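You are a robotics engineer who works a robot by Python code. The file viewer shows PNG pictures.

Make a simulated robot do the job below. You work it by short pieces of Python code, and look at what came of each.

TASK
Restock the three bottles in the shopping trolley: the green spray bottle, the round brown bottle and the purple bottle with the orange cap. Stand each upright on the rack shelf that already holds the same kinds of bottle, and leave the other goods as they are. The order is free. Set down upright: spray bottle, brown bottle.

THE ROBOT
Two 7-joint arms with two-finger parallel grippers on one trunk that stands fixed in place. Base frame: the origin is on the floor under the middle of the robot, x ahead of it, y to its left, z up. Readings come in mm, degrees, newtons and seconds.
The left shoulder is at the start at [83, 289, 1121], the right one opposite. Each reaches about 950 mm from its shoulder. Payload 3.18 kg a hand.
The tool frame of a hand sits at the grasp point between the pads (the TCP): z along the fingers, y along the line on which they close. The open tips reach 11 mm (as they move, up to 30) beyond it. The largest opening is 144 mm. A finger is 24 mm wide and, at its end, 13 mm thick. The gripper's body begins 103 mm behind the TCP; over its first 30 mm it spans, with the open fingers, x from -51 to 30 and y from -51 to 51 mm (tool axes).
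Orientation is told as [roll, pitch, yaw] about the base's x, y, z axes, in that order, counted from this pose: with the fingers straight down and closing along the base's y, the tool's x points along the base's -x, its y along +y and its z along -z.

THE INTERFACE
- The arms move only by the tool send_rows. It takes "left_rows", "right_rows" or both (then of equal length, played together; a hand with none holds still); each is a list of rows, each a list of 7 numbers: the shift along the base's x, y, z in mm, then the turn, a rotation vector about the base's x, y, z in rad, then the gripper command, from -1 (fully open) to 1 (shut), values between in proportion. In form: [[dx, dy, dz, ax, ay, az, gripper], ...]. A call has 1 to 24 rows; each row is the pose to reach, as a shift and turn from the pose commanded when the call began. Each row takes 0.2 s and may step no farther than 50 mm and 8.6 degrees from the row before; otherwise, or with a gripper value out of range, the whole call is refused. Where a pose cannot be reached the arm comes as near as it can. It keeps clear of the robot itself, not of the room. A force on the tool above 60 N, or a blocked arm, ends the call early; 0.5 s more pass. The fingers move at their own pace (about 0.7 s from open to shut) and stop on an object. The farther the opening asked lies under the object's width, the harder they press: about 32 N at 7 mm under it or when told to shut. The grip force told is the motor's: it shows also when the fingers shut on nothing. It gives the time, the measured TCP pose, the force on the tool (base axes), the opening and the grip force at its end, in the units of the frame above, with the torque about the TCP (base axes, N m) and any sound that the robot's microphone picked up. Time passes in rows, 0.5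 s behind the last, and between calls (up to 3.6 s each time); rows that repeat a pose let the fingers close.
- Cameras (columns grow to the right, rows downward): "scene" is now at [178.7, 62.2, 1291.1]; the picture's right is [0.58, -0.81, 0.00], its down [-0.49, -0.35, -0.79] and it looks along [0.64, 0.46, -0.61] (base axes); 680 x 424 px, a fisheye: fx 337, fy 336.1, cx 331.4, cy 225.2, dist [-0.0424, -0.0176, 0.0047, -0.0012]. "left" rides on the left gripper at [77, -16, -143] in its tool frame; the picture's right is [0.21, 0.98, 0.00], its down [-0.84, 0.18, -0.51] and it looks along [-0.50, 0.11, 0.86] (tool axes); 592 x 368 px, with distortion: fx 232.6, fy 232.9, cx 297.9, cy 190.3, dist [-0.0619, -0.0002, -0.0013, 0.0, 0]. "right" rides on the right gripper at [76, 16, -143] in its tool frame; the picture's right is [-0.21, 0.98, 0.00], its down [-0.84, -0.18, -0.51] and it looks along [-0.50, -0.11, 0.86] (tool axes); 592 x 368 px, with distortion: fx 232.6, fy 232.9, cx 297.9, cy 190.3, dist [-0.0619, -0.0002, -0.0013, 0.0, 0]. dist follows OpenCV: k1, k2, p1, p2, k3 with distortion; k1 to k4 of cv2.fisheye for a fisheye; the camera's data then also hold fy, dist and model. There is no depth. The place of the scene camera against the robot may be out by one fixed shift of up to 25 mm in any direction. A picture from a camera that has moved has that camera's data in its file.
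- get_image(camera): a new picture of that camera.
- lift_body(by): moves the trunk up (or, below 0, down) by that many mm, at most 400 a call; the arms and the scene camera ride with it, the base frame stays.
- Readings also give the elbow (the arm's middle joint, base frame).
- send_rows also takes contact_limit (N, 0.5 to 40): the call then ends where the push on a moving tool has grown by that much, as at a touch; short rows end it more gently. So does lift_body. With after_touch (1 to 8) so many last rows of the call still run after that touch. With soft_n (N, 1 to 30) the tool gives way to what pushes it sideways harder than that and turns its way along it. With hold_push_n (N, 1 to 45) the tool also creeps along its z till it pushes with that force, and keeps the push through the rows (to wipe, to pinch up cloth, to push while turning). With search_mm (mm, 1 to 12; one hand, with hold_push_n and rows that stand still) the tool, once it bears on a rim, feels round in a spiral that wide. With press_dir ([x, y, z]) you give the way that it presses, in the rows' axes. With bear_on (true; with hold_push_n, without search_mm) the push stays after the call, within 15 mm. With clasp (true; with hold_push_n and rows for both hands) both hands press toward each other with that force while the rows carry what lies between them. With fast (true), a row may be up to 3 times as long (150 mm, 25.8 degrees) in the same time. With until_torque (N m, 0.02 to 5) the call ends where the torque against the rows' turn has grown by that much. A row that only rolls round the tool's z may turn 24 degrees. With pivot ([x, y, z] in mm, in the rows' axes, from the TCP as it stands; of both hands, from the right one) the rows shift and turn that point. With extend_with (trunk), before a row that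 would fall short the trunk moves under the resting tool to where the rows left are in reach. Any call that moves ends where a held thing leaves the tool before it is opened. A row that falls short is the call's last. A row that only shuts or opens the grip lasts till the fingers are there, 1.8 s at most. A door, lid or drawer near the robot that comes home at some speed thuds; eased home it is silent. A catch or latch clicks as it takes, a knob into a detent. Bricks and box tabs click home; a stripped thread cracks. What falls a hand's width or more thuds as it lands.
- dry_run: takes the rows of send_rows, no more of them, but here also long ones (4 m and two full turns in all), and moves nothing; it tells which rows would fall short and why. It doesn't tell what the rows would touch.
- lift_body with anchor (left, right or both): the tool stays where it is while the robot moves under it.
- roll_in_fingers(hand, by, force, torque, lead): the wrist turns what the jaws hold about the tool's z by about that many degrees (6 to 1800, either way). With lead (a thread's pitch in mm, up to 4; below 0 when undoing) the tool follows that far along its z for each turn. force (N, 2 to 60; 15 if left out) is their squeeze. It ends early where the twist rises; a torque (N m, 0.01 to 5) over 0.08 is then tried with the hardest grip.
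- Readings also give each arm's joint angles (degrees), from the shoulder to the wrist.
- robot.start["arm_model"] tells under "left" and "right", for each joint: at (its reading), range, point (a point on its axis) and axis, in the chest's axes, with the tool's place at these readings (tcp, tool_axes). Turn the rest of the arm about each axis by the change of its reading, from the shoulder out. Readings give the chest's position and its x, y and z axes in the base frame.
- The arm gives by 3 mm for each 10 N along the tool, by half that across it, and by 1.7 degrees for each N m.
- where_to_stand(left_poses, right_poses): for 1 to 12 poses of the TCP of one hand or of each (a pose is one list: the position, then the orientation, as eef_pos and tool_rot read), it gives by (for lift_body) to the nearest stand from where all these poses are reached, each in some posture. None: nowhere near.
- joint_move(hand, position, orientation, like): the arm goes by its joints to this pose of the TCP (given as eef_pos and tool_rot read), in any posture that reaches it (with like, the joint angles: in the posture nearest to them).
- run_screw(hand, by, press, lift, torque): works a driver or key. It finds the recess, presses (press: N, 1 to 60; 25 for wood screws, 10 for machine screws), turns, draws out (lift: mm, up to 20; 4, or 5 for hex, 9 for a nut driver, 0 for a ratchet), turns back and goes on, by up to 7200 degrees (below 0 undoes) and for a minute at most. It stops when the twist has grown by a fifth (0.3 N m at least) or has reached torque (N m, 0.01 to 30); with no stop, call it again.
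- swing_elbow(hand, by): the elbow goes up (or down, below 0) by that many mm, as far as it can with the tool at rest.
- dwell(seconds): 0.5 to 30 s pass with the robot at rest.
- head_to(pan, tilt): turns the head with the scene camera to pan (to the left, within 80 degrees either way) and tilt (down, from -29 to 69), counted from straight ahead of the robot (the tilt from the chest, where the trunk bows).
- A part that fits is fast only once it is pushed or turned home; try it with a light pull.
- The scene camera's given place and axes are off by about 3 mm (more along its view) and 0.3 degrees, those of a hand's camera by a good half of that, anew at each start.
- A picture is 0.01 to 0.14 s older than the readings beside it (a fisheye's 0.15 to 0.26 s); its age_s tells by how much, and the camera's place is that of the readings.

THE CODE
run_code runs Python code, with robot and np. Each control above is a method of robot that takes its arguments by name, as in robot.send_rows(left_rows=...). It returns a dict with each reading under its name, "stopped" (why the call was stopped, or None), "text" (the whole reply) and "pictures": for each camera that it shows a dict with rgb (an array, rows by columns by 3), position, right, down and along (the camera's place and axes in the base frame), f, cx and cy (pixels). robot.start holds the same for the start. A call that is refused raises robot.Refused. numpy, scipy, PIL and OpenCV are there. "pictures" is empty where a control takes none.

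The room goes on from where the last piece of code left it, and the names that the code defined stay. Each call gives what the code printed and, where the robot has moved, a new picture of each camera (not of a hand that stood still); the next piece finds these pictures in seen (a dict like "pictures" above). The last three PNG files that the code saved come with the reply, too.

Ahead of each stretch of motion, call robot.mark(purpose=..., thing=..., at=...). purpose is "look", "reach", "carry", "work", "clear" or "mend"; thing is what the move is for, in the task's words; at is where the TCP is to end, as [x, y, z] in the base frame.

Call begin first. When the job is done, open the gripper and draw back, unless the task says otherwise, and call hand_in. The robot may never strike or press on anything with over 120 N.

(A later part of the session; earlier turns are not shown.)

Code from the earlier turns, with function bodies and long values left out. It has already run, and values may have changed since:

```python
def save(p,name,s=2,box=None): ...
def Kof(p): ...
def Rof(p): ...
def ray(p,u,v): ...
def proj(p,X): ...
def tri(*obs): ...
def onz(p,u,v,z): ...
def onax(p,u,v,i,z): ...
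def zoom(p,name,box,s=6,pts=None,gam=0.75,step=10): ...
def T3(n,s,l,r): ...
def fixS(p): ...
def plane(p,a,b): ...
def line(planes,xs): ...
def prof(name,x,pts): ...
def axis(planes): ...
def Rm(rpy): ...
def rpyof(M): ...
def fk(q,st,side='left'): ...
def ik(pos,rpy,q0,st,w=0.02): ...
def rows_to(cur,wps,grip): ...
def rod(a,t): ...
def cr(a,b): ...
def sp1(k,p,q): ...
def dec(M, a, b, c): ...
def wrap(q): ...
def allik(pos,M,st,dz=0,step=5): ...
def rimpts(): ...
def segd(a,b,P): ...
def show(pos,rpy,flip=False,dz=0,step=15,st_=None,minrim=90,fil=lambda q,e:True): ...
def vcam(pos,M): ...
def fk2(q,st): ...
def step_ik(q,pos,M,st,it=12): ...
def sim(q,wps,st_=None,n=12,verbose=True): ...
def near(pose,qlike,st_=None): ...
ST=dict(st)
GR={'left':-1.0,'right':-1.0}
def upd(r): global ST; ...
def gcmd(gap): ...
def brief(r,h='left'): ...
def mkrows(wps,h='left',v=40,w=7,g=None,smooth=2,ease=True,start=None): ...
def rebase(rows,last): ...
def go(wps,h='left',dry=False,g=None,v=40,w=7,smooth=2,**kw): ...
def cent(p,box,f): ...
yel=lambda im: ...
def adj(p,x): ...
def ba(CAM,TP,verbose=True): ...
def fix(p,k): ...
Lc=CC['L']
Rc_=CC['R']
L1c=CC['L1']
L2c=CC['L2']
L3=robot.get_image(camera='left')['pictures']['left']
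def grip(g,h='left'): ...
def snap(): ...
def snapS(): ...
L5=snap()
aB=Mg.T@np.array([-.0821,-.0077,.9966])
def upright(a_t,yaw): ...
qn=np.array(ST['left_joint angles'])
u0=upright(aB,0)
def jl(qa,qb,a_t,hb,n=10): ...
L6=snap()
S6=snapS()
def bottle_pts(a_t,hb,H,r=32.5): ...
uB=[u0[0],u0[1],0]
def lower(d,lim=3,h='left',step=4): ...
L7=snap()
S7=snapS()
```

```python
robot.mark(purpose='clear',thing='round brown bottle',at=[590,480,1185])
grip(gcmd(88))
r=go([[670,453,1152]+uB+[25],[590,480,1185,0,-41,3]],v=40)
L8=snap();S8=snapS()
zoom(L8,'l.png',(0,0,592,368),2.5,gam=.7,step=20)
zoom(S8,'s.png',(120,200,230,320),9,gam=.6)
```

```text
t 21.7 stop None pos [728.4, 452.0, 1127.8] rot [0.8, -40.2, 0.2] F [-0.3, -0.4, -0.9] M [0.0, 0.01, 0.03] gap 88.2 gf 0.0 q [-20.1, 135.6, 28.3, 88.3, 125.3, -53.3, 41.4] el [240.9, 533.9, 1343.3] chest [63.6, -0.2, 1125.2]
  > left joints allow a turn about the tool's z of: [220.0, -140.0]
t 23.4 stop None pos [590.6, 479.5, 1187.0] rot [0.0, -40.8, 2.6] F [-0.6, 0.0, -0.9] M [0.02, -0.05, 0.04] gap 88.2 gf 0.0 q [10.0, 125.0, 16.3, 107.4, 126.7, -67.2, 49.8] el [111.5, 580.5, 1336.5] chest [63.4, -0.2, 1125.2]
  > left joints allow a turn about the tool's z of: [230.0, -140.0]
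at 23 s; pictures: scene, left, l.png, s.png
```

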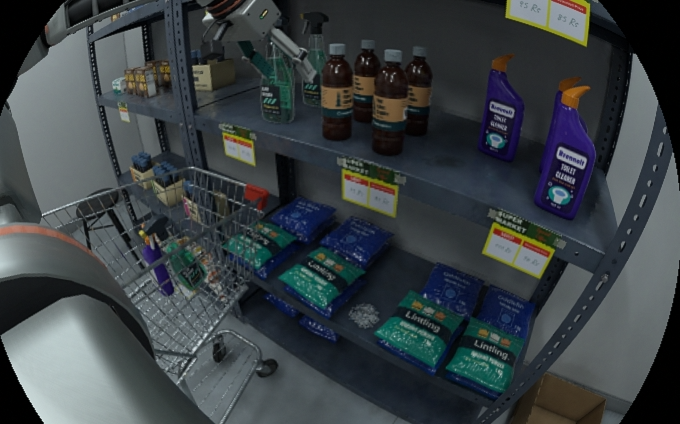

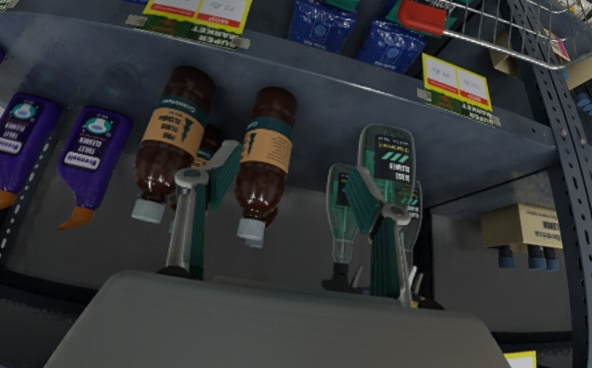

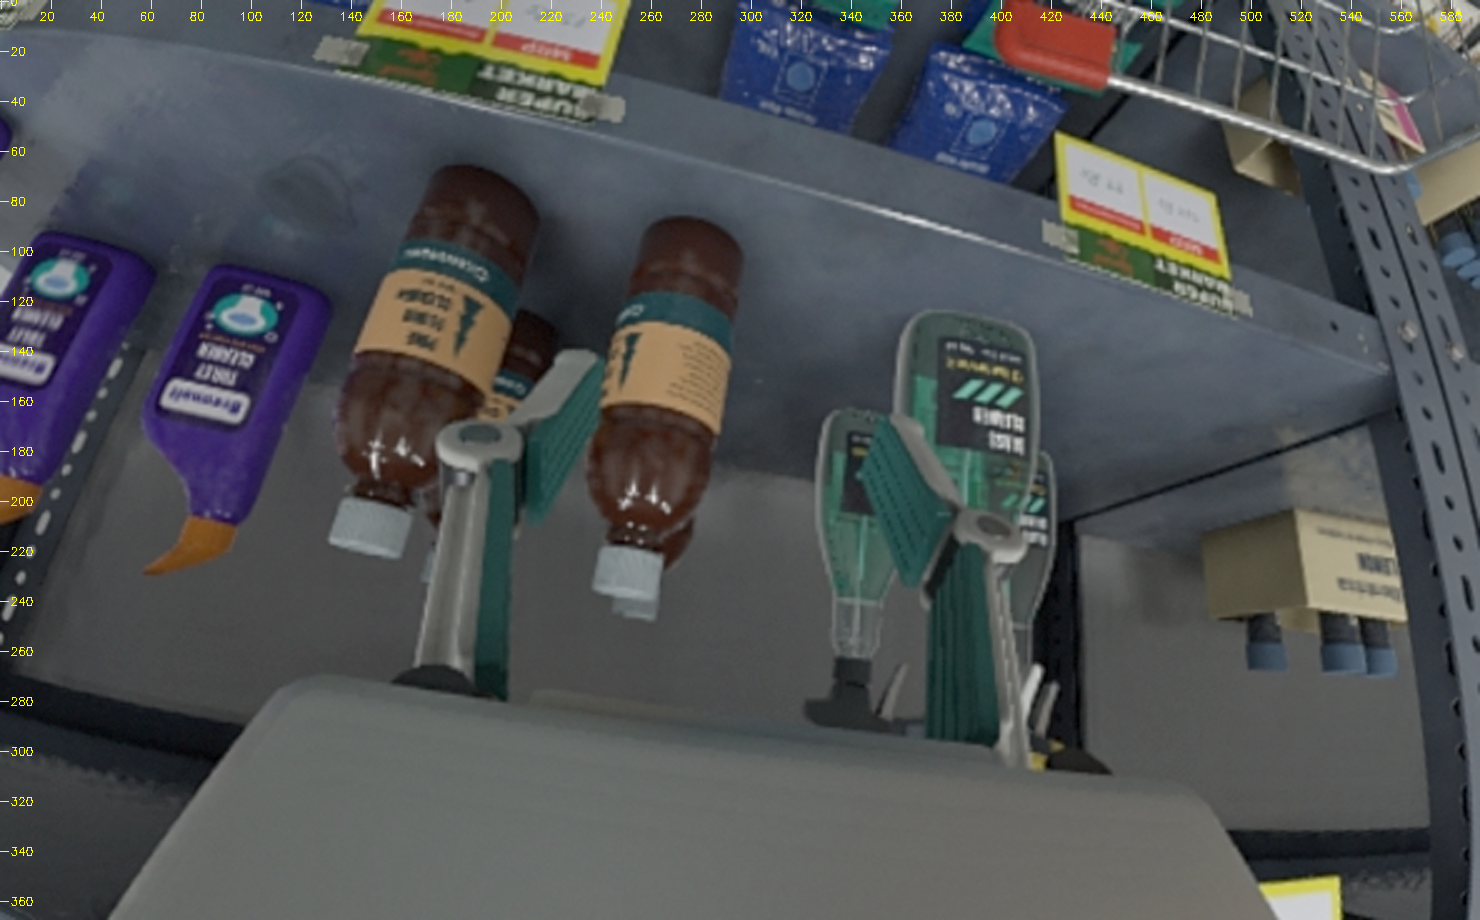

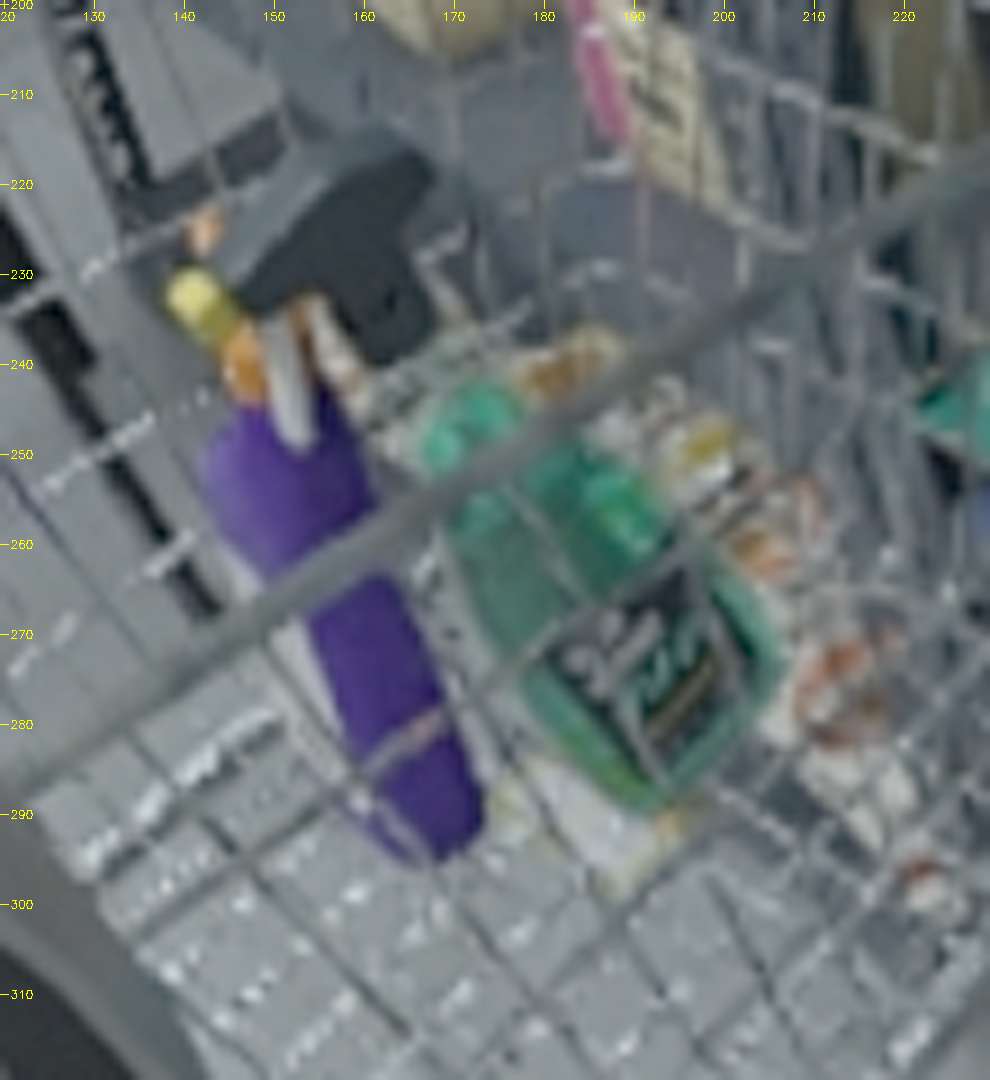

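```python
zoom(L7,'l.png',(420,85,580,368),3.6,gam=.65)
zoom(L5,'l2.png',(340,10,430,190),6,gam=.7)
zoom(fix(L3,'L'),'l3.png',(345,100,445,300),5,gam=.7)
```

```text
at 23 s; pictures: l.png, l2.png, l3.png
```

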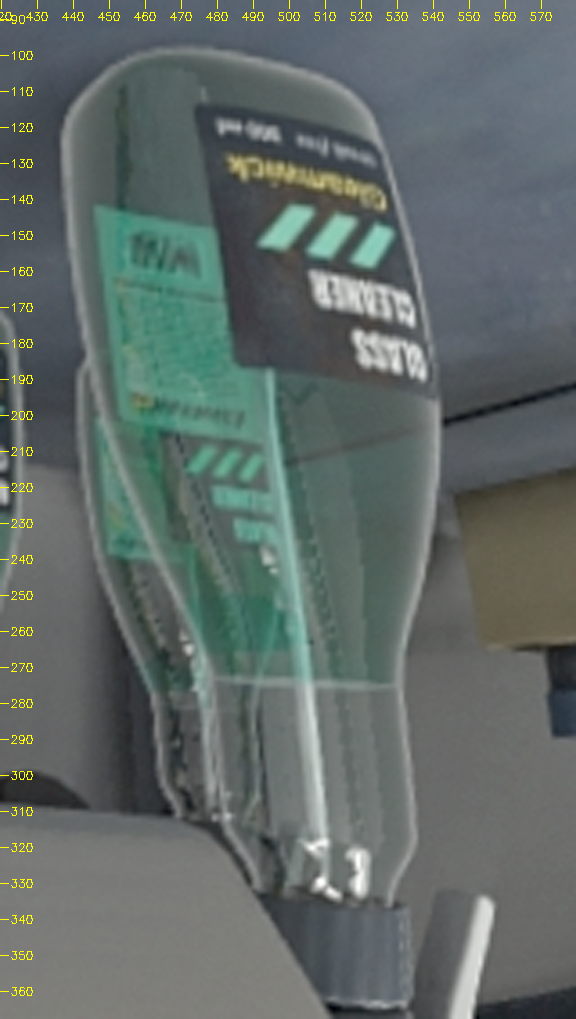

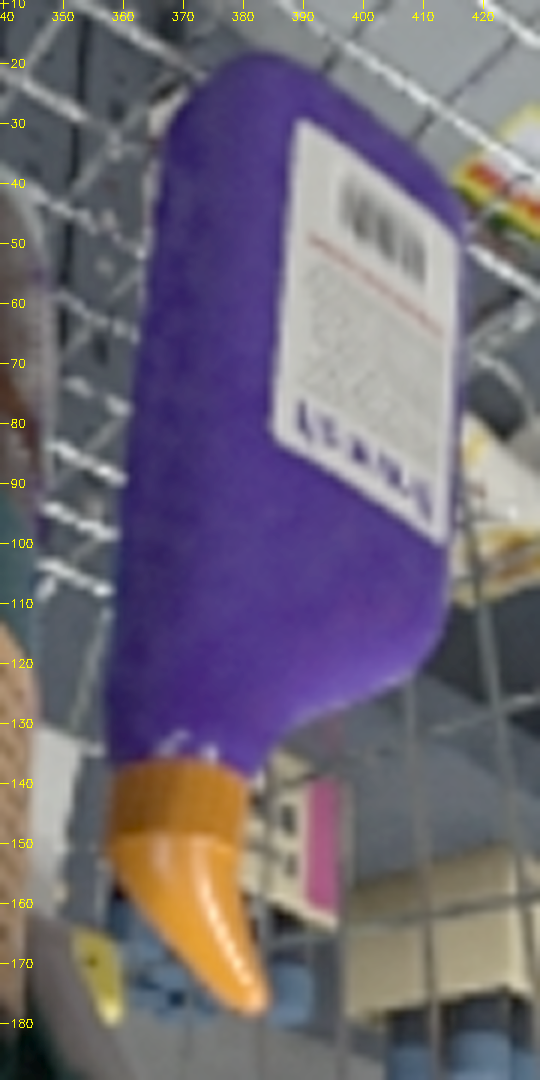

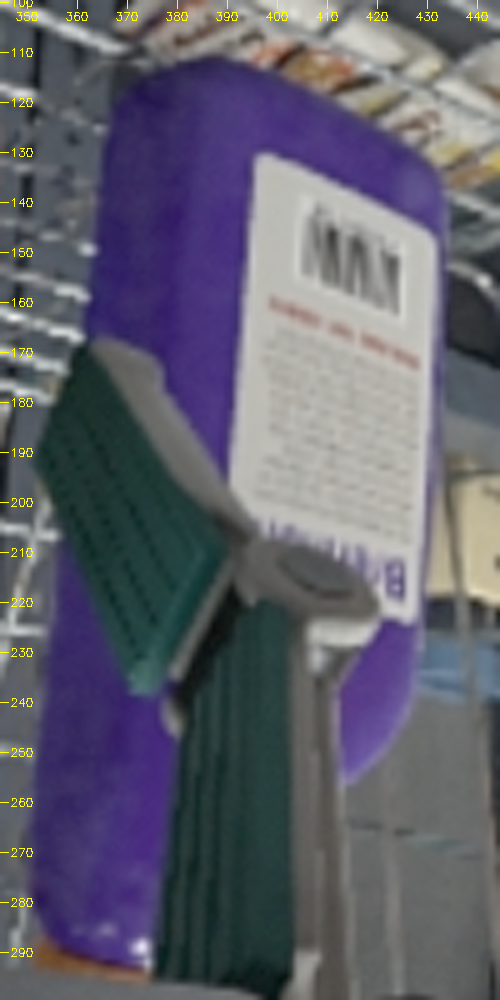

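```python
L3c=fix(L3,'L')
pl={'bl':tri((L1c,379.3,163.5),(L2c,392.3,8.7),(L3c,395.7,130),(L5,389.2,29)),
'br':tri((L1c,400,157),(L2c,424,26),(L3c,432,147),(L5,416.3,52)),
'tl':tri((L1c,386,176.5),(L2c,388.2,61),(L5,385,81.5)),
'tr':tri((L1c,409.7,169),(L2c,422.5,78.5),(L3c,427.5,224.5),(L5,413.7,100.5)),
'ring':tri((L2c,374,132),(L5,369,151),(S8,149,238)),
'tip':tri((L2c,389.5,157),(L5,381.5,177),(S8,142.5,225),(Lc,438.5,112.8))}
for k,v in pl.items():print(k,*v)
print('purple silhouette on plane x=362+0.05(z-600)')
def onplane(p,uv,n,c):
    o,d=ray(p,*uv);return o+d*(c-n@o)/(n@d)
for uv in [(371,20),(366,60),(362.5,110),(363,127),(386.5,120),(393,112),(415,102),(423,88),(425.5,40)]:print(uv,onplane(L2c,uv,np.array([1,0,-.05]),362-30))
print('shelf spray')
for n,a,b in [('lab b near',(474,113.5),(374.5,134.5)),('lab t near',(484.5,186),(373.7,176)),('lab b far',(525.5,126),(411,141)),('lab t far',(541,195),(411,181))]:
    print(n,*tri((L7,*a),(L8,*b)))
print('lab S',onax(S8,279.5,114,0,724),onax(S8,279,86,0,724),onax(S8,261,86,0,724))
print('trig',*tri((L7,551,333),(L8,412,266),(S8,258.5,40)))
print('collar bottom',*tri((L7,513,336),(S8,272.5,40)))
o=L7['position']
for l,r in [((437,125),(527,130)),((443,180),(541,200)),((458,228),(540,232)),((479,273),(530.5,275)),((483,312),(535,315)),((493,335),(528,335)),((500,350),(533,350))]:
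    d1=ray(L7,*l)[1];d2=ray(L7,*r)[1];dm=(d1+d2)/2;t=(742-o[0])/dm[0];dd=(d1-d2)*t
    print('  w %.0f'%np.hypot(*dd[:2]),o+dm*t-[0,0,1007.5])
print('trolley spray label')
for n,s,l,r_ in [('b -x',(193.7,286.5),(375.5,104),(490,66)),('b +x',(203.3,276),(371.5,121.7),(491.5,81.5)),('t -x',(178.5,273.5),(383,103.3),None),('t +x',(195.5,261),(379.3,122),None)]:
    print(n,*tri((S8,*s),(Lc,*l),*([(Rc_,*r_)] if r_ else [])))
print('collar',*tri((L2c,330,130),(Lc,405,113),(Rc_,540.5,65),(S8,162.5,236)))
```

```text
bl [338.6 800.1 606.9] [0.9 0.6 1.2 0.4]
br [338.7 860.6 606.3] [0.4 2.4 0.9 2.7]
tl [346.  801.  695.7] [0.3 0.7 0.5]
tr [345.6 860.9 696.6] [0.6 0.9 1.1 0.7]
ring [373.5 804.6 786.6] [1.9 0.5 2.3]
tip [376.7 833.8 813.8] [1.2 1.  2.  0.6]
purple silhouette on plane x=362+0.05(z-600)
(371, 20) [362.7 782.2 613.5]
(366, 60) [366.4 780.5 687.6]
(362.5, 110) [370.3 783.2 765.4]
(363, 127) [371.4 786.6 788.7]
(386.5, 120) [370.3 822.2 765.8]
(393, 112) [369.5 832.1 749.7]
(415, 102) [367.9 871.  718. ]
(423, 88) [366.4 886.1 687.1]
(425.5, 40) [361.6 890.  591.2]
shelf spray
lab b near [ 712.8  605.4 1036.3] [0.2 0.2]
lab t near [ 715.8  607.1 1105. ] [1.1 1.1]
lab b far [ 711.7  668.2 1032.5] [0.5 0.5]
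lab t far [ 709.1  663.  1104.3] [2.1 2.1]
lab S [ 724.   618.4 1031.4] [ 724.   614.5 1104.3] [ 724.   677.2 1098.4]
trig [ 727.2  677.5 1219.2] [0.9 1.2 1.4]
collar bottom [ 724.4  628.9 1219.2] [0.1 0.1]
  w 81 [742.  644.5  14. ]
  w 78 [742.  642.4  86.2]
  w 63 [742.  645.  126.1]
  w 38 [742.  647.2 165.2]
  w 37 [742.  647.7 197.7]
  w 25 [742.  648.1 214.6]
  w 24 [742.  654.1 226.3]
trolley spray label
b -x [417.6 733.7 607.3] [3.7 2.6 1.2]
b +x [472.  745.9 605.3] [3.6 4.3 2.8]
t -x [396.7 732.6 680.9] [3.9 3.9]
t +x [459.6 744.2 672.5] [0.8 0.8]
collar [399.9 756.  794.2] [3.8 0.5 3.5 4.4]
at 23 s; pictures: none, as the robot has not moved
```

```python
ys=np.arange(480,980,10.)
GATE=np.c_[45-(ys-490)*.085,ys,np.full(len(ys),972)];HAND=np.c_[-45-(ys-490)*.085,ys,np.full(len(ys),1045)]
RIM=np.r_[rimpts(),GATE,HAND]
gP=[355,831,685,0,-45,0]
show(gP[:3],gP[3:],step=8,st_=ST,minrim=60,fil=lambda q,e:q[4]>-20 and e[2]>1030)
show([295,831,880],[0,-45,0],step=10,st_=ST,minrim=60,fil=lambda q,e:q[4]>-20 and e[2]>1100)
show([610,190,1140],[0,-49.6,-8],step=10,st_=ST,minrim=60,fil=lambda q,e:q[4]>0)
show([718,135,1118],[0,-49.6,0],step=10,st_=ST,minrim=60,fil=lambda q,e:q[4]>0)
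```

```text
[355, 831, 685] [0, -45, 0]  0 110
  103 104 -142 70 -3 34 66 | m5 e 15 646 1094 r61
  89 101 -135 70 11 35 56 | m12 e 34 650 1109 r76
  67 98 -120 70 24 38 47 | m27 e 55 653 1121 r91
  33 97 -93 70 35 41 40 | m50 e 77 654 1131 r105
  -3 98 -64 70 44 45 33 | m49 e 100 653 1139 r118
  -27 100 -47 70 52 50 28 | m39 e 124 651 1143 r130
  153 80 133 70 52 50 28 | m14 e 124 651 1143 r130
  -42 103 -39 70 58 56 24 | m24 e 149 647 1144 r142
  138 77 141 70 58 56 24 | m6 e 149 647 1144 r142
  -52 107 -36 70 64 61 21 | m14 e 172 642 1142 r150
  128 73 144 70 64 61 21 | m3 e 172 642 1142 r150
  -60 110 -35 70 69 67 19 | m6 e 196 636 1137 r150
  113 66 145 70 73 73 17 | m2 e 217 628 1129 r150
  107 62 143 70 77 79 15 | m4 e 238 619 1118 r150
  102 59 141 70 81 85 14 | m6 e 256 610 1105 r150
  97 55 139 70 85 90 14 | m8 e 272 600 1089 r150
  92 52 137 70 89 96 13 | m10 e 285 589 1072 r150
  87 49 134 70 92 101 13 | m13 e 295 578 1052 r134
  82 46 131 70 96 107 14 | m16 e 302 567 1032 r114
  82 46 131 70 -16 -107 -98 | m16 e 302 567 1032 r114
[295, 831, 880] [0, -45, 0]  0 74
  89 127 -99 88 152 -51 -50 | m12 e -108 598 1152 r81
  54 125 -93 88 -7 43 74 | m22 e -46 606 1248 r132
  43 124 -91 88 9 44 62 | m23 e -16 607 1271 r132
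  31 124 -89 88 22 48 50 | m23 e 18 607 1289 r132
  19 125 -86 88 33 54 41 | m22 e 54 606 1301 r132
  7 125 -84 88 42 61 33 | m22 e 92 604 1306 r132
  -4 126 -82 88 49 69 27 | m21 e 131 601 1304 r132
  -15 127 -81 88 54 77 21 | m20 e 168 598 1296 r132
  165 53 99 88 54 77 21 | m5 e 168 598 1296 r132
  -26 128 -80 88 58 86 17 | m19 e 203 594 1282 r132
  154 52 100 88 58 86 17 | m16 e 203 594 1282 r132
  -37 129 -79 88 61 95 12 | m18 e 236 590 1262 r132
  143 51 101 88 61 95 12 | m27 e 236 590 1262 r132
  -47 131 -79 88 64 105 9 | m16 e 264 585 1236 r132
  133 49 101 88 64 105 9 | m37 e 264 585 1236 r132
  -57 132 -79 88 66 115 5 | m9 e 287 580 1206 r132
  123 48 101 88 66 115 5 | m46 e 287 580 1206 r132
  114 47 101 88 67 126 1 | m38 e 305 575 1172 r132
  104 46 101 88 67 137 -3 | m27 e 316 570 1136 r132
  104 46 101 88 -9 -137 -80 | m27 e 316 570 1136 r132
[610, 190, 1140] [0, -49.6, -8]  0 28
  82 26 -34 123 154 161 157 | m3 e 409 435 1046 r182
  82 26 -34 123 117 -161 119 | m3 e 409 435 1046 r182
  88 33 -42 123 109 -143 111 | m21 e 397 470 1081 r191
  95 39 -52 123 105 -129 106 | m21 e 382 498 1121 r216
  105 43 -64 123 102 -117 104 | m21 e 364 519 1163 r251
  -64 134 103 123 100 -105 101 | m2 e 342 531 1208 r289
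  116 46 -77 123 100 -105 101 | m21 e 342 531 1208 r289
  -52 133 89 123 99 -94 100 | m14 e 319 535 1253 r328
  128 47 -91 123 99 -94 100 | m21 e 319 535 1253 r328
  -39 134 75 123 98 -82 98 | m13 e 294 530 1297 r366
  141 46 -105 123 98 -82 98 | m21 e 294 530 1297 r366
  -28 137 62 123 98 -72 96 | m10 e 269 516 1339 r400
  152 43 -118 123 98 -72 96 | m18 e 269 516 1339 r400
  -19 142 50 123 97 -61 95 | m5 e 244 494 1377 r429
  161 38 -130 123 97 -61 95 | m9 e 244 494 1377 r429
[718, 135, 1118] [0, -49.6, 0]  0 28
  156 12 -141 101 101 -47 98 | m6 e 299 348 1410 r499
  80 10 -36 101 144 144 163 | m9 e 432 334 1025 r250
  80 10 -36 101 79 -144 97 | m20 e 432 334 1025 r250
  85 16 -44 101 82 -137 100 | m27 e 433 367 1054 r241
  90 21 -52 101 85 -129 101 | m35 e 431 395 1087 r244
  97 25 -62 101 87 -121 102 | m43 e 425 416 1125 r259
  105 28 -72 101 88 -112 102 | m43 e 416 432 1164 r284
  113 29 -82 101 90 -103 103 | m43 e 405 440 1205 r314
  122 30 -93 101 91 -94 103 | m43 e 391 442 1246 r348
  130 29 -104 101 93 -84 102 | m40 e 374 436 1286 r382
  138 26 -114 101 94 -75 102 | m32 e 357 423 1323 r415
  145 23 -124 101 96 -66 101 | m23 e 338 404 1357 r446
  151 18 -133 101 98 -56 99 | m14 e 318 378 1386 r474
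at 23 s; pictures: none, as the robot has not moved
```

```python
qn=np.array(ST['left_joint angles'])
AP=[292,831,900,0,-45,0]
qAP=near(AP,[0,128,-82,88,45,64,30],ST);print(qAP)
aP=Rm(gP[3:]).T@np.array([np.sin(np.radians(4.6)),0,np.cos(np.radians(4.6))])
jl(qn,qAP,aP,0)
uP=upright(aP,0);print(uP)
Q=sim(qAP,[[300,831,760,0,-45,0],gP,[335,840,730,0,-45,0]],ST)
for path in ([[330,850,900,0,-45,15],[400,850,1060,0,-48,25],[480,760,1150,0,-50,20],[550,500,1160,0,-50,5],[610,190,1140,0,-49.6,-8],[718,135,1125]+uP],
             [[330,850,850,0,-47,10],[400,860,1000,0,-50,25],[520,780,1080,0,-50,25],[570,520,1100,0,-50,10],[610,190,1140,0,-49.6,-8],[718,135,1125]+uP]):
    print();sim(Q[-1],path,ST)
```

```text
[  1.4 127.9 -84.2  88.5  44.4  66.9  30.5]
   0.10 [ 618.  532. 1149.] tilt 6 bottom [ 618.  532. 1149.] el [ 115.  584. 1335.] wr [ 445.  514. 1329.]
   0.20 [ 632.  589. 1109.] tilt 3 bottom [ 632.  589. 1109.] el [ 118.  586. 1331.] wr [ 450.  559. 1279.]
   0.30 [ 631.  647. 1070.] tilt 1 bottom [ 631.  647. 1070.] el [ 120.  588. 1328.] wr [ 443.  604. 1230.]
   0.40 [ 616.  700. 1033.] tilt 4 bottom [ 616.  700. 1033.] el [ 121.  590. 1325.] wr [ 423.  649. 1185.]
   0.50 [588. 746. 999.] tilt 6 bottom [588. 746. 999.] el [ 122.  592. 1322.] wr [ 391.  691. 1144.]
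   0.60 [547. 782. 967.] tilt 7 bottom [547. 782. 967.] el [ 121.  593. 1320.] wr [ 348.  730. 1111.]
   0.70 [496. 809. 940.] tilt 7 bottom [496. 809. 940.] el [ 120.  594. 1318.] wr [ 297.  764. 1087.]
   0.80 [435. 826. 918.] tilt 6 bottom [435. 826. 918.] el [ 118.  595. 1318.] wr [ 240.  793. 1073.]
   0.90 [366. 833. 904.] tilt 4 bottom [366. 833. 904.] el [ 116.  595. 1318.] wr [ 178.  815. 1069.]
   1.00 [292. 831. 900.] tilt 5 bottom [292. 831. 900.] el [ 114.  595. 1319.] wr [ 114.  831. 1078.]
[0.0, -49.59999999999955, 0.0]
300 831 760 0 -45 0 | q 1 110 -80 81 50 57 25 | err 0 mg 20 rim 101 dq 18 el 102 641 1216 wr 123 831 938
355 831 685 0 -45 0 | q 0 97 -67 70 43 45 34 | err 0 mg 38 rim 104 dq 13 el 98 653 1138 wr 178 831 863
335 840 730 0 -45 0 | q 0 104 -72 74 46 51 32 | err 0 mg 43 rim 118 dq 7 el 103 649 1180 wr 158 840 908

330 850 900 0 -45 15 | q 2 130 -77 94 60 48 41 | err 0 mg 17 rim 124 dq 26 el 118 586 1332 wr 159 804 1078
400 850 1060 0 -48 25 | q 8 146 -67 96 45 33 79 | err 0 mg 1 rim 187 dq 39 el 101 516 1407 wr 231 771 1228
480 760 1150 0 -50 20 | q 24 146 -46 100 -19 25 144 | err 0 mg 1 rim 339 dq 65 el 32 511 1407 wr 299 694 1311
550 500 1160 0 -50 5 | q 24 146 -22 118 -38 24 169 | err 36 mg 1 rim 362 dq 40 el 36 503 1414 wr 360 526 1322
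610 190 1140 0 -49.6 -8 | q 1 146 11 122 -22 9 169 | err 119 mg 1 rim 380 dq 33 el 160 488 1418 wr 438 355 1282
718 135 1125 0.0 -49.59999999999955 0.0 | q -20 146 22 108 -17 1 169 | err 175 mg 1 rim 411 dq 21 el 259 483 1376 wr 527 337 1235

330 850 850 0 -47 10 | q 3 122 -78 89 58 50 34 | err 0 mg 25 rim 123 dq 18 el 107 614 1286 wr 149 818 1021
400 860 1000 0 -50 25 | q -3 142 -69 97 71 40 53 | err 0 mg 5 rim 150 dq 21 el 150 536 1383 wr 226 779 1161
520 780 1080 0 -50 25 | q 6 146 -46 99 30 13 111 | err 0 mg 1 rim 290 dq 60 el 122 511 1409 wr 346 699 1241
570 520 1100 0 -50 10 | q 14 146 -27 122 -12 2 154 | err 45 mg 1 rim 326 dq 59 el 85 504 1417 wr 371 535 1241
610 190 1140 0 -49.6 -8 | q -1 146 10 129 1 -8 154 | err 117 mg 1 rim 330 dq 44 el 165 488 1417 wr 416 343 1243
718 135 1125 0.0 -49.59999999999955 0.0 | q -22 146 23 115 6 -16 153 | err 167 mg 1 rim 388 dq 24 el 267 482 1371 wr 504 313 1200
at 23 s; pictures: none, as the robot has not moved
```

```python
for y,yaw in ((135,-20),(150,-20),(150,-30),(165,-15)):
    show([718,y,1118],[0,-49.6,yaw],step=5,st_=ST,minrim=60,fil=lambda q,e:q[4]>0 and q[1]>90)
qb=near([600,220,1140,0,-49.6,-8],[110,48,-70,120,100,-108,100],ST)
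for pm,like in (([400,830,1080,0,-48,15],[50,130,-70,95,130,-35,0]),([450,760,1130,0,-48,15],[50,130,-60,100,130,-45,10])):
    qm=near(pm,like,ST);print(qm,qb);jl(qm,qb,aP,108)
```

```text
[718, 135, 1118] [0, -49.6, -20]  0 71
  -60 142 89 102 92 -74 72 | m5 e 370 488 1227 r316
  -56 142 82 102 93 -70 72 | m5 e 363 487 1248 r334
  -51 143 76 102 93 -65 72 | m4 e 355 484 1268 r352
  -47 144 70 102 94 -60 72 | m3 e 347 478 1288 r370
[718, 150, 1118] [0, -49.6, -20]  0 72
  -61 140 89 102 92 -74 71 | m5 e 364 499 1223 r310
  -56 140 83 102 93 -70 70 | m7 e 357 497 1244 r328
  -51 141 76 102 94 -65 70 | m6 e 349 494 1264 r346
  -47 142 70 102 94 -60 70 | m5 e 341 489 1284 r364
  -42 143 64 102 95 -55 69 | m4 e 333 483 1304 r382
[718, 150, 1118] [0, -49.6, -30]  0 75
  -62 137 90 100 98 -67 53 | m4 e 357 512 1213 r298
  -57 137 84 100 99 -62 52 | m9 e 350 511 1234 r316
  -52 138 77 100 100 -58 51 | m9 e 343 509 1254 r334
  -48 139 70 100 102 -53 50 | m8 e 336 504 1274 r352
  -43 141 64 100 103 -48 49 | m6 e 329 498 1293 r369
  -39 142 58 100 105 -43 47 | m5 e 321 490 1312 r386
  -35 144 53 100 108 -39 45 | m3 e 314 480 1330 r403
[718, 165, 1118] [0, -49.6, -15]  0 74
  -61 140 89 103 91 -78 77 | m5 e 363 500 1224 r310
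  -56 140 83 103 92 -74 77 | m7 e 355 499 1245 r329
  -51 141 76 103 92 -69 77 | m6 e 347 496 1265 r347
  -46 142 70 103 93 -64 77 | m5 e 340 491 1286 r365
  -42 143 64 103 94 -59 76 | m4 e 331 484 1305 r382
[ 59.1 127.5 -60.   93.1 141.4 -45.8 -10.5] [ 110.9   50.7  -69.9  125.6  102.2 -108.3   99.2]
   0.10 [ 443.  765. 1030.] tilt 10 bottom [435. 748. 924.] el [ -37.  618. 1225.] wr [ 269.  759. 1210.]
   0.20 [483. 695. 998.] tilt 18 bottom [467. 666. 895.] el [  -7.  636. 1190.] wr [ 319.  725. 1186.]
   0.30 [516. 624. 981.] tilt 23 bottom [492. 590. 882.] el [  31.  648. 1162.] wr [ 366.  679. 1175.]
   0.40 [543. 555. 977.] tilt 26 bottom [512. 520. 880.] el [  73.  653. 1140.] wr [ 408.  626. 1176.]
   0.50 [565. 490. 984.] tilt 27 bottom [528. 459. 887.] el [ 119.  652. 1126.] wr [ 439.  566. 1188.]
   0.60 [ 581.  430. 1000.] tilt 25 bottom [544. 404. 902.] el [ 166.  644. 1122.] wr [ 460.  501. 1208.]
   0.70 [ 594.  374. 1024.] tilt 21 bottom [559. 356. 924.] el [ 213.  630. 1125.] wr [ 467.  435. 1232.]
   0.80 [ 602.  322. 1056.] tilt 16 bottom [575. 311. 953.] el [ 257.  609. 1138.] wr [ 461.  369. 1258.]
   0.90 [ 605.  271. 1095.] tilt 9 bottom [589. 266. 989.] el [ 296.  583. 1157.] wr [ 441.  306. 1283.]
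   1.00 [ 600.  220. 1140.] tilt 0 bottom [ 600.  220. 1032.] el [ 329.  552. 1184.] wr [ 411.  247. 1302.]
[ 50.6 129.6 -45.7 100.8 133.8 -46.    7.7] [ 110.9   50.7  -69.9  125.6  102.2 -108.3   99.2]
   0.10 [ 470.  716. 1077.] tilt 10 bottom [463. 700. 971.] el [ -29.  610. 1254.] wr [ 296.  701. 1257.]
   0.20 [ 494.  664. 1039.] tilt 17 bottom [481. 635. 936.] el [  -5.  631. 1212.] wr [ 328.  679. 1227.]
   0.30 [ 519.  606. 1015.] tilt 22 bottom [499. 571. 915.] el [  27.  645. 1177.] wr [ 363.  645. 1208.]
   0.40 [ 542.  546. 1004.] tilt 25 bottom [516. 509. 906.] el [  67.  652. 1149.] wr [ 397.  601. 1201.]
   0.50 [ 562.  486. 1005.] tilt 25 bottom [532. 451. 908.] el [ 112.  652. 1130.] wr [ 425.  550. 1205.]
   0.60 [ 579.  428. 1016.] tilt 24 bottom [547. 398. 918.] el [ 160.  645. 1121.] wr [ 445.  492. 1219.]
   0.70 [ 592.  373. 1037.] tilt 21 bottom [562. 350. 936.] el [ 209.  631. 1122.] wr [ 454.  431. 1238.]
   0.80 [ 601.  321. 1065.] tilt 15 bottom [577. 305. 961.] el [ 254.  611. 1134.] wr [ 451.  368. 1261.]
   0.90 [ 604.  270. 1100.] tilt 8 bottom [590. 263. 993.] el [ 295.  584. 1155.] wr [ 437.  306. 1283.]
   1.00 [ 600.  220. 1140.] tilt 0 bottom [ 600.  220. 1032.] el [ 329.  552. 1184.] wr [ 411.  247. 1302.]
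at 23 s; pictures: none, as the robot has not moved
```

```python
for path in ([[480,650,1140,0,-43,5],[370,800,1030,0,-45,10],[295,831,900,0,-45,0]],
             [[500,650,1100,0,-43,10],[400,790,980,0,-45,15],[295,831,890,0,-45,0]],
             [[520,640,1090,0,-45,8],[420,790,970,0,-48,8],[295,831,890,0,-45,0]]):
    print();Q=sim(qn,path+[[300,831,760,0,-45,0],gP],ST)
Q=sim(qn,[[500,560,1180,0,-41,3]],ST);jl(Q[-1],qAP,aP,0)
```

```text
480 650 1140 0 -43 5 | q 64 114 -35 108 125 -75 31 | err 0 mg 24 rim 180 dq 58 el -11 628 1219 wr 310 635 1324
370 800 1030 0 -45 10 | q 86 125 -73 99 128 -60 -2 | err 0 mg 22 rim 132 dq 39 el -96 602 1174 wr 195 769 1208
295 831 900 0 -45 0 | q 104 129 -97 88 138 -64 -35 | err 0 mg 18 rim 49 dq 33 el -119 592 1100 wr 118 831 1078
300 831 760 0 -45 0 | q 120 127 -121 81 135 -53 -50 | err 0 mg 18 rim 4 dq 24 el -97 594 1036 wr 123 831 938
355 831 685 0 -45 0 | q 137 121 -141 70 135 -46 -57 | err 0 mg 6 rim 1 dq 20 el -38 609 997 wr 178 831 863

500 650 1100 0 -43 10 | q 58 114 -37 112 115 -66 38 | err 0 mg 24 rim 191 dq 56 el -1 628 1228 wr 332 620 1284
400 790 980 0 -45 15 | q 77 124 -76 104 116 -44 5 | err 0 mg 23 rim 146 dq 40 el -78 608 1195 wr 229 744 1158
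295 831 890 0 -45 0 | q 101 128 -99 88 141 -60 -39 | err 0 mg 19 rim 53 dq 44 el -118 593 1110 wr 118 831 1068
300 831 760 0 -45 0 | q 117 126 -122 81 139 -50 -53 | err 0 mg 19 rim 4 dq 23 el -95 599 1049 wr 123 831 938
355 831 685 0 -45 0 | q 134 120 -142 70 139 -44 -60 | err 0 mg 5 rim 1 dq 21 el -36 614 1008 wr 178 831 863

520 640 1090 0 -45 8 | q 57 113 -37 112 112 -62 37 | err 0 mg 24 rim 191 dq 55 el 10 632 1223 wr 344 615 1268
420 790 970 0 -48 8 | q 81 121 -80 100 125 -42 -11 | err 0 mg 26 rim 131 dq 50 el -66 617 1178 wr 235 764 1138
295 831 890 0 -45 0 | q 98 128 -98 88 143 -58 -41 | err 0 mg 19 rim 62 dq 30 el -117 594 1122 wr 118 831 1068
300 831 760 0 -45 0 | q 114 125 -122 81 142 -48 -56 | err 0 mg 19 rim 2 dq 23 el -93 602 1060 wr 123 831 938
355 831 685 0 -45 0 | q 132 118 -143 70 144 -42 -63 | err 0 mg 4 rim 1 dq 21 el -34 618 1018 wr 178 831 863
500 560 1180 0 -41 3 | q 45 112 -8 113 128 -83 46 | err 0 mg 23 rim 222 dq 35 el 29 626 1249 wr 336 551 1369
   0.10 [ 534.  597. 1137.] tilt 8 bottom [ 534.  597. 1137.] el [  36.  624. 1257.] wr [ 364.  581. 1321.]
   0.20 [ 555.  642. 1092.] tilt 6 bottom [ 555.  642. 1092.] el [  42.  622. 1265.] wr [ 380.  613. 1268.]
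   0.30 [ 562.  689. 1047.] tilt 4 bottom [ 562.  689. 1047.] el [  49.  620. 1272.] wr [ 381.  645. 1216.]
   0.40 [ 555.  733. 1007.] tilt 3 bottom [ 555.  733. 1007.] el [  57.  617. 1279.] wr [ 369.  678. 1166.]
   0.50 [534. 772. 971.] tilt 3 bottom [534. 772. 971.] el [  65.  614. 1286.] wr [ 344.  710. 1123.]
   0.60 [502. 802. 941.] tilt 5 bottom [502. 802. 941.] el [  73.  611. 1293.] wr [ 309.  740. 1089.]
   0.70 [460. 823. 918.] tilt 6 bottom [460. 823. 918.] el [  82.  608. 1299.] wr [ 265.  768. 1066.]
   0.80 [410. 834. 902.] tilt 5 bottom [410. 834. 902.] el [  92.  604. 1306.] wr [ 216.  793. 1056.]
   0.90 [353. 836. 895.] tilt 3 bottom [353. 836. 895.] el [ 102.  600. 1312.] wr [ 165.  814. 1060.]
   1.00 [292. 831. 900.] tilt 5 bottom [292. 831. 900.] el [ 114.  595. 1319.] wr [ 114.  831. 1078.]
at 23 s; pictures: none, as the robot has not moved
```

```python
AP=[295,831,935,0,-45,0]
qAP=near(AP,[0,133,-82,88,42,66,36],ST);print(qAP)
robot.mark(purpose='reach',thing='purple bottle with the orange cap',at=gP[:3])
r=go([[520,530,1185,0,-42,3]],g=gcmd(112),v=45)
jl(np.array(ST['left_joint angles']),qAP,aP,0)
r=upd(robot.joint_move(hand='left',position=AP[:3],orientation=AP[3:],like=qAP.tolist()));brief(r)
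L9=snap()
zoom(L9,'l.png',(150,0,430,200),5,gam=.7)
```

```text
[  3.2 131.7 -84.5  88.9  41.   67.8  34.5]
t 24.7 stop None pos [520.2, 532.0, 1185.2] rot [0.3, -42.1, 2.8] F [0.4, -0.3, 0.5] M [0.02, -0.01, 0.0] gap 112.2 gf 0.0 q [35.1, 114.2, 0.6, 113.8, 126.3, -79.2, 49.5] el [44.7, 619.6, 1268.8] chest [63.6, -0.1, 1124.9]
  > left joints allow a turn about the tool's z of: [230.0, -150.0]
   0.10 [ 554.  571. 1146.] tilt 6 bottom [ 554.  571. 1146.] el [  52.  618. 1277.] wr [ 380.  554. 1326.]
   0.20 [ 575.  618. 1105.] tilt 5 bottom [ 575.  618. 1105.] el [  58.  615. 1284.] wr [ 394.  588. 1276.]
   0.30 [ 582.  667. 1065.] tilt 4 bottom [ 582.  667. 1065.] el [  64.  612. 1290.] wr [ 395.  624. 1227.]
   0.40 [ 574.  715. 1028.] tilt 3 bottom [ 574.  715. 1028.] el [  70.  609. 1297.] wr [ 382.  661. 1181.]
   0.50 [553. 756. 996.] tilt 5 bottom [553. 756. 996.] el [  75.  605. 1303.] wr [ 357.  697. 1141.]
   0.60 [519. 790. 969.] tilt 7 bottom [519. 790. 969.] el [  81.  602. 1310.] wr [ 320.  732. 1111.]
   0.70 [475. 814. 947.] tilt 7 bottom [475. 814. 947.] el [  88.  597. 1317.] wr [ 275.  764. 1091.]
   0.80 [421. 828. 933.] tilt 6 bottom [421. 828. 933.] el [  94.  592. 1324.] wr [ 225.  792. 1085.]
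   0.90 [360. 833. 928.] tilt 3 bottom [360. 833. 928.] el [ 102.  587. 1331.] wr [ 171.  814. 1092.]
   1.00 [295. 831. 934.] tilt 5 bottom [295. 831. 934.] el [ 110.  581. 1339.] wr [ 117.  831. 1112.]
t 28.9 stop None pos [295.7, 830.4, 934.8] rot [-0.1, -45.3, 0.1] F [0.5, 0.1, -0.6] M [0.01, -0.01, 0.01] gap 112.2 gf 0.2 q [5.1, 131.6, -84.7, 89.1, 40.0, 66.4, 35.5] el [104.1, 581.5, 1337.3] chest [62.9, -0.6, 1123.9]
at 29 s; pictures: scene, left, l.png
```

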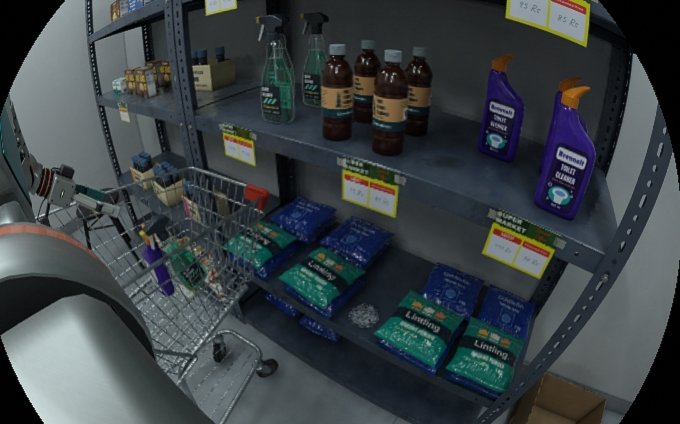

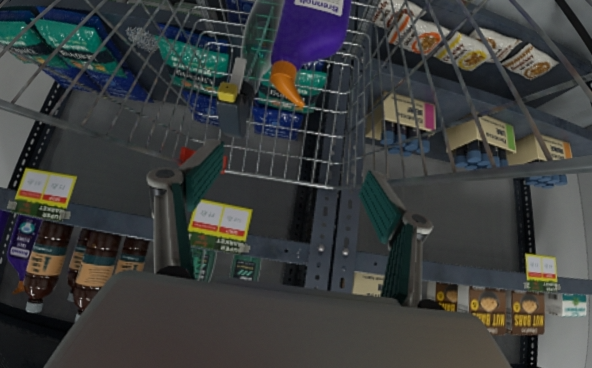

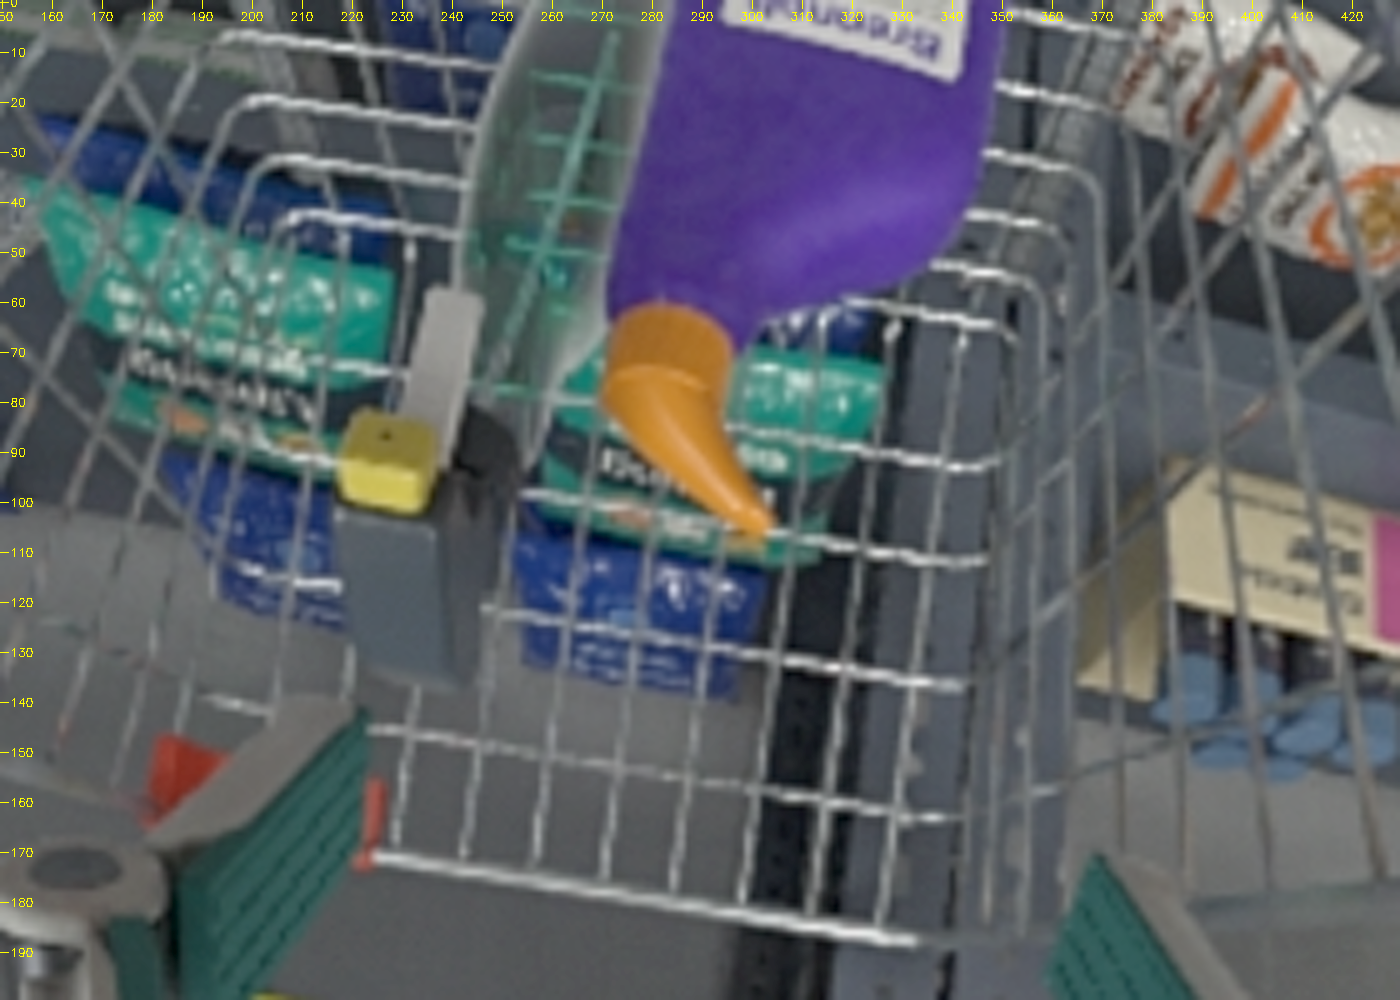

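```python
for uv in [(283,3),(277,32),(271,60),(350.5,3),(347,30)]:print(uv,onplane(L9,uv,np.array([1,0,-.08]),359-.08*607))
print('tr',*tri((L9,340.5,15.5),(L2c,422.5,78.5),(L1c,409.7,169)),'tl',*tri((L9,293.7,4),(L2c,388.2,61),(L1c,386,176.5)))
print('tip',*tri((L9,301.5,106),(L2c,389.5,157)))
print('nozzle hole',*tri((L9,226.5,86.7),(L2c,352,145)))
print('trigger tip',*tri((L9,240.5,57.5),(L2c,349,110)))
print('head front top -y',*tri((L9,216,103.5),(L2c,336,157)),'+y',*tri((L9,236.5,106),(L2c,353.5,161)))
print('head peak -y',*tri((L9,222,133.5),(L2c,319.5,176.5)),'+y',*tri((L9,239.5,136),(L2c,334,179)))
print('collar bottom front',*tri((L9,245,81),(L2c,331,126)))
print('spray body');axis([plane(L9,(250.5,72),(273,8)),plane(L2c,(330.5,124),(334,52)),plane(S8,(162,234),(198,280))])
for uv in [(241,55),(243,35),(255,3)]:print('spray -y edge',onplane(L9,uv,np.array([1,0,.234]),402+.234*790))
for uv in [(353,35),(354,55),(351.5,80),(343,110)]:print('spray +y edge',onplane(L2c,uv,np.array([1,0,.234]),402+.234*790-20))
Q=sim(ST['left_joint angles'],[[298,831,765,0,-45,0],gP],ST)
```

```text
(283, 3) [364.3 785.1 673. ]
(277, 32) [368.1 785.9 720.8]
(271, 60) [371.5 786.1 763.1]
(350.5, 3) [361.8 875.6 642.3]
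(347, 30) [365.6 875.5 690. ]
tr [344.  860.4 697.6] [1.2 0.4 0.9] tl [345.1 800.7 696.9] [0.6 0.3 0.5]
tip [373.7 832.5 816.2] [0.2 0.2]
nozzle hole [338.7 753.6 837.4] [0.5 0.5]
trigger tip [354.4 754.7 785.2] [0.4 0.4]
head front top -y [352.8 743.7 849.3] [0.2 0.2] +y [351.3 764.8 848.3] [0.3 0.3]
head peak -y [395.6 745.9 860.5] [0.4 0.4] +y [396.5 766.4 858.6] [0.7 0.7]
collar bottom front [399.9 755.9 781.8] [2. 2.]
spray body
dir [-234.5  -22.3  971.9] lean x -13.6 y -1.3 [1.4 1.1 0. ]
   590 [450.4 761.3]
   690 [426.3 759. ]
   790 [402.2 756.7]
spray -y edge [417.5 736.9 723.6]
spray -y edge [429.  728.1 674.6]
spray -y edge [453.5 724.8 569.9]
spray +y edge [435.4 793.9 561.6]
spray +y edge [420.9 791.5 623.7]
spray +y edge [404.9 782.2 692.2]
spray +y edge [388.5 764.6 762. ]
298 831 765 0 -45 0 | q 7 111 -83 81 47 55 27 | err 0 mg 17 rim 98 dq 21 el 91 640 1219 wr 121 831 943
355 831 685 0 -45 0 | q 6 97 -71 70 41 44 35 | err 0 mg 37 rim 101 dq 13 el 94 653 1137 wr 177 831 863
at 29 s; pictures: none, as the robot has not moved
```

```python
gP=[353,831,690,0,-45,0]
w=[[297,831,770,0,-45,0],gP+[20]]
robot.mark(purpose='reach',thing='purple bottle with the orange cap',at=gP[:3])
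r=go(w,v=35,smooth=1.5)
L10=snap()
zoom(L10,'l.png',(100,0,500,368),3,gam=.7,step=20)
```

```text
t 31.5 stop None pos [351.8, 832.2, 690.3] rot [-0.1, -44.6, 0.0] F [-0.7, 0.1, 0.4] M [0.02, 0.01, -0.02] gap 112.2 gf 0.0 q [6.0, 98.2, -71.7, 71.1, 41.5, 44.4, 35.2] el [93.7, 653.0, 1142.1] chest [63.0, -0.6, 1123.9]
  > left joints allow a turn about the tool's z of: [210.0, -140.0]
at 31 s; pictures: scene, left, l.png
```

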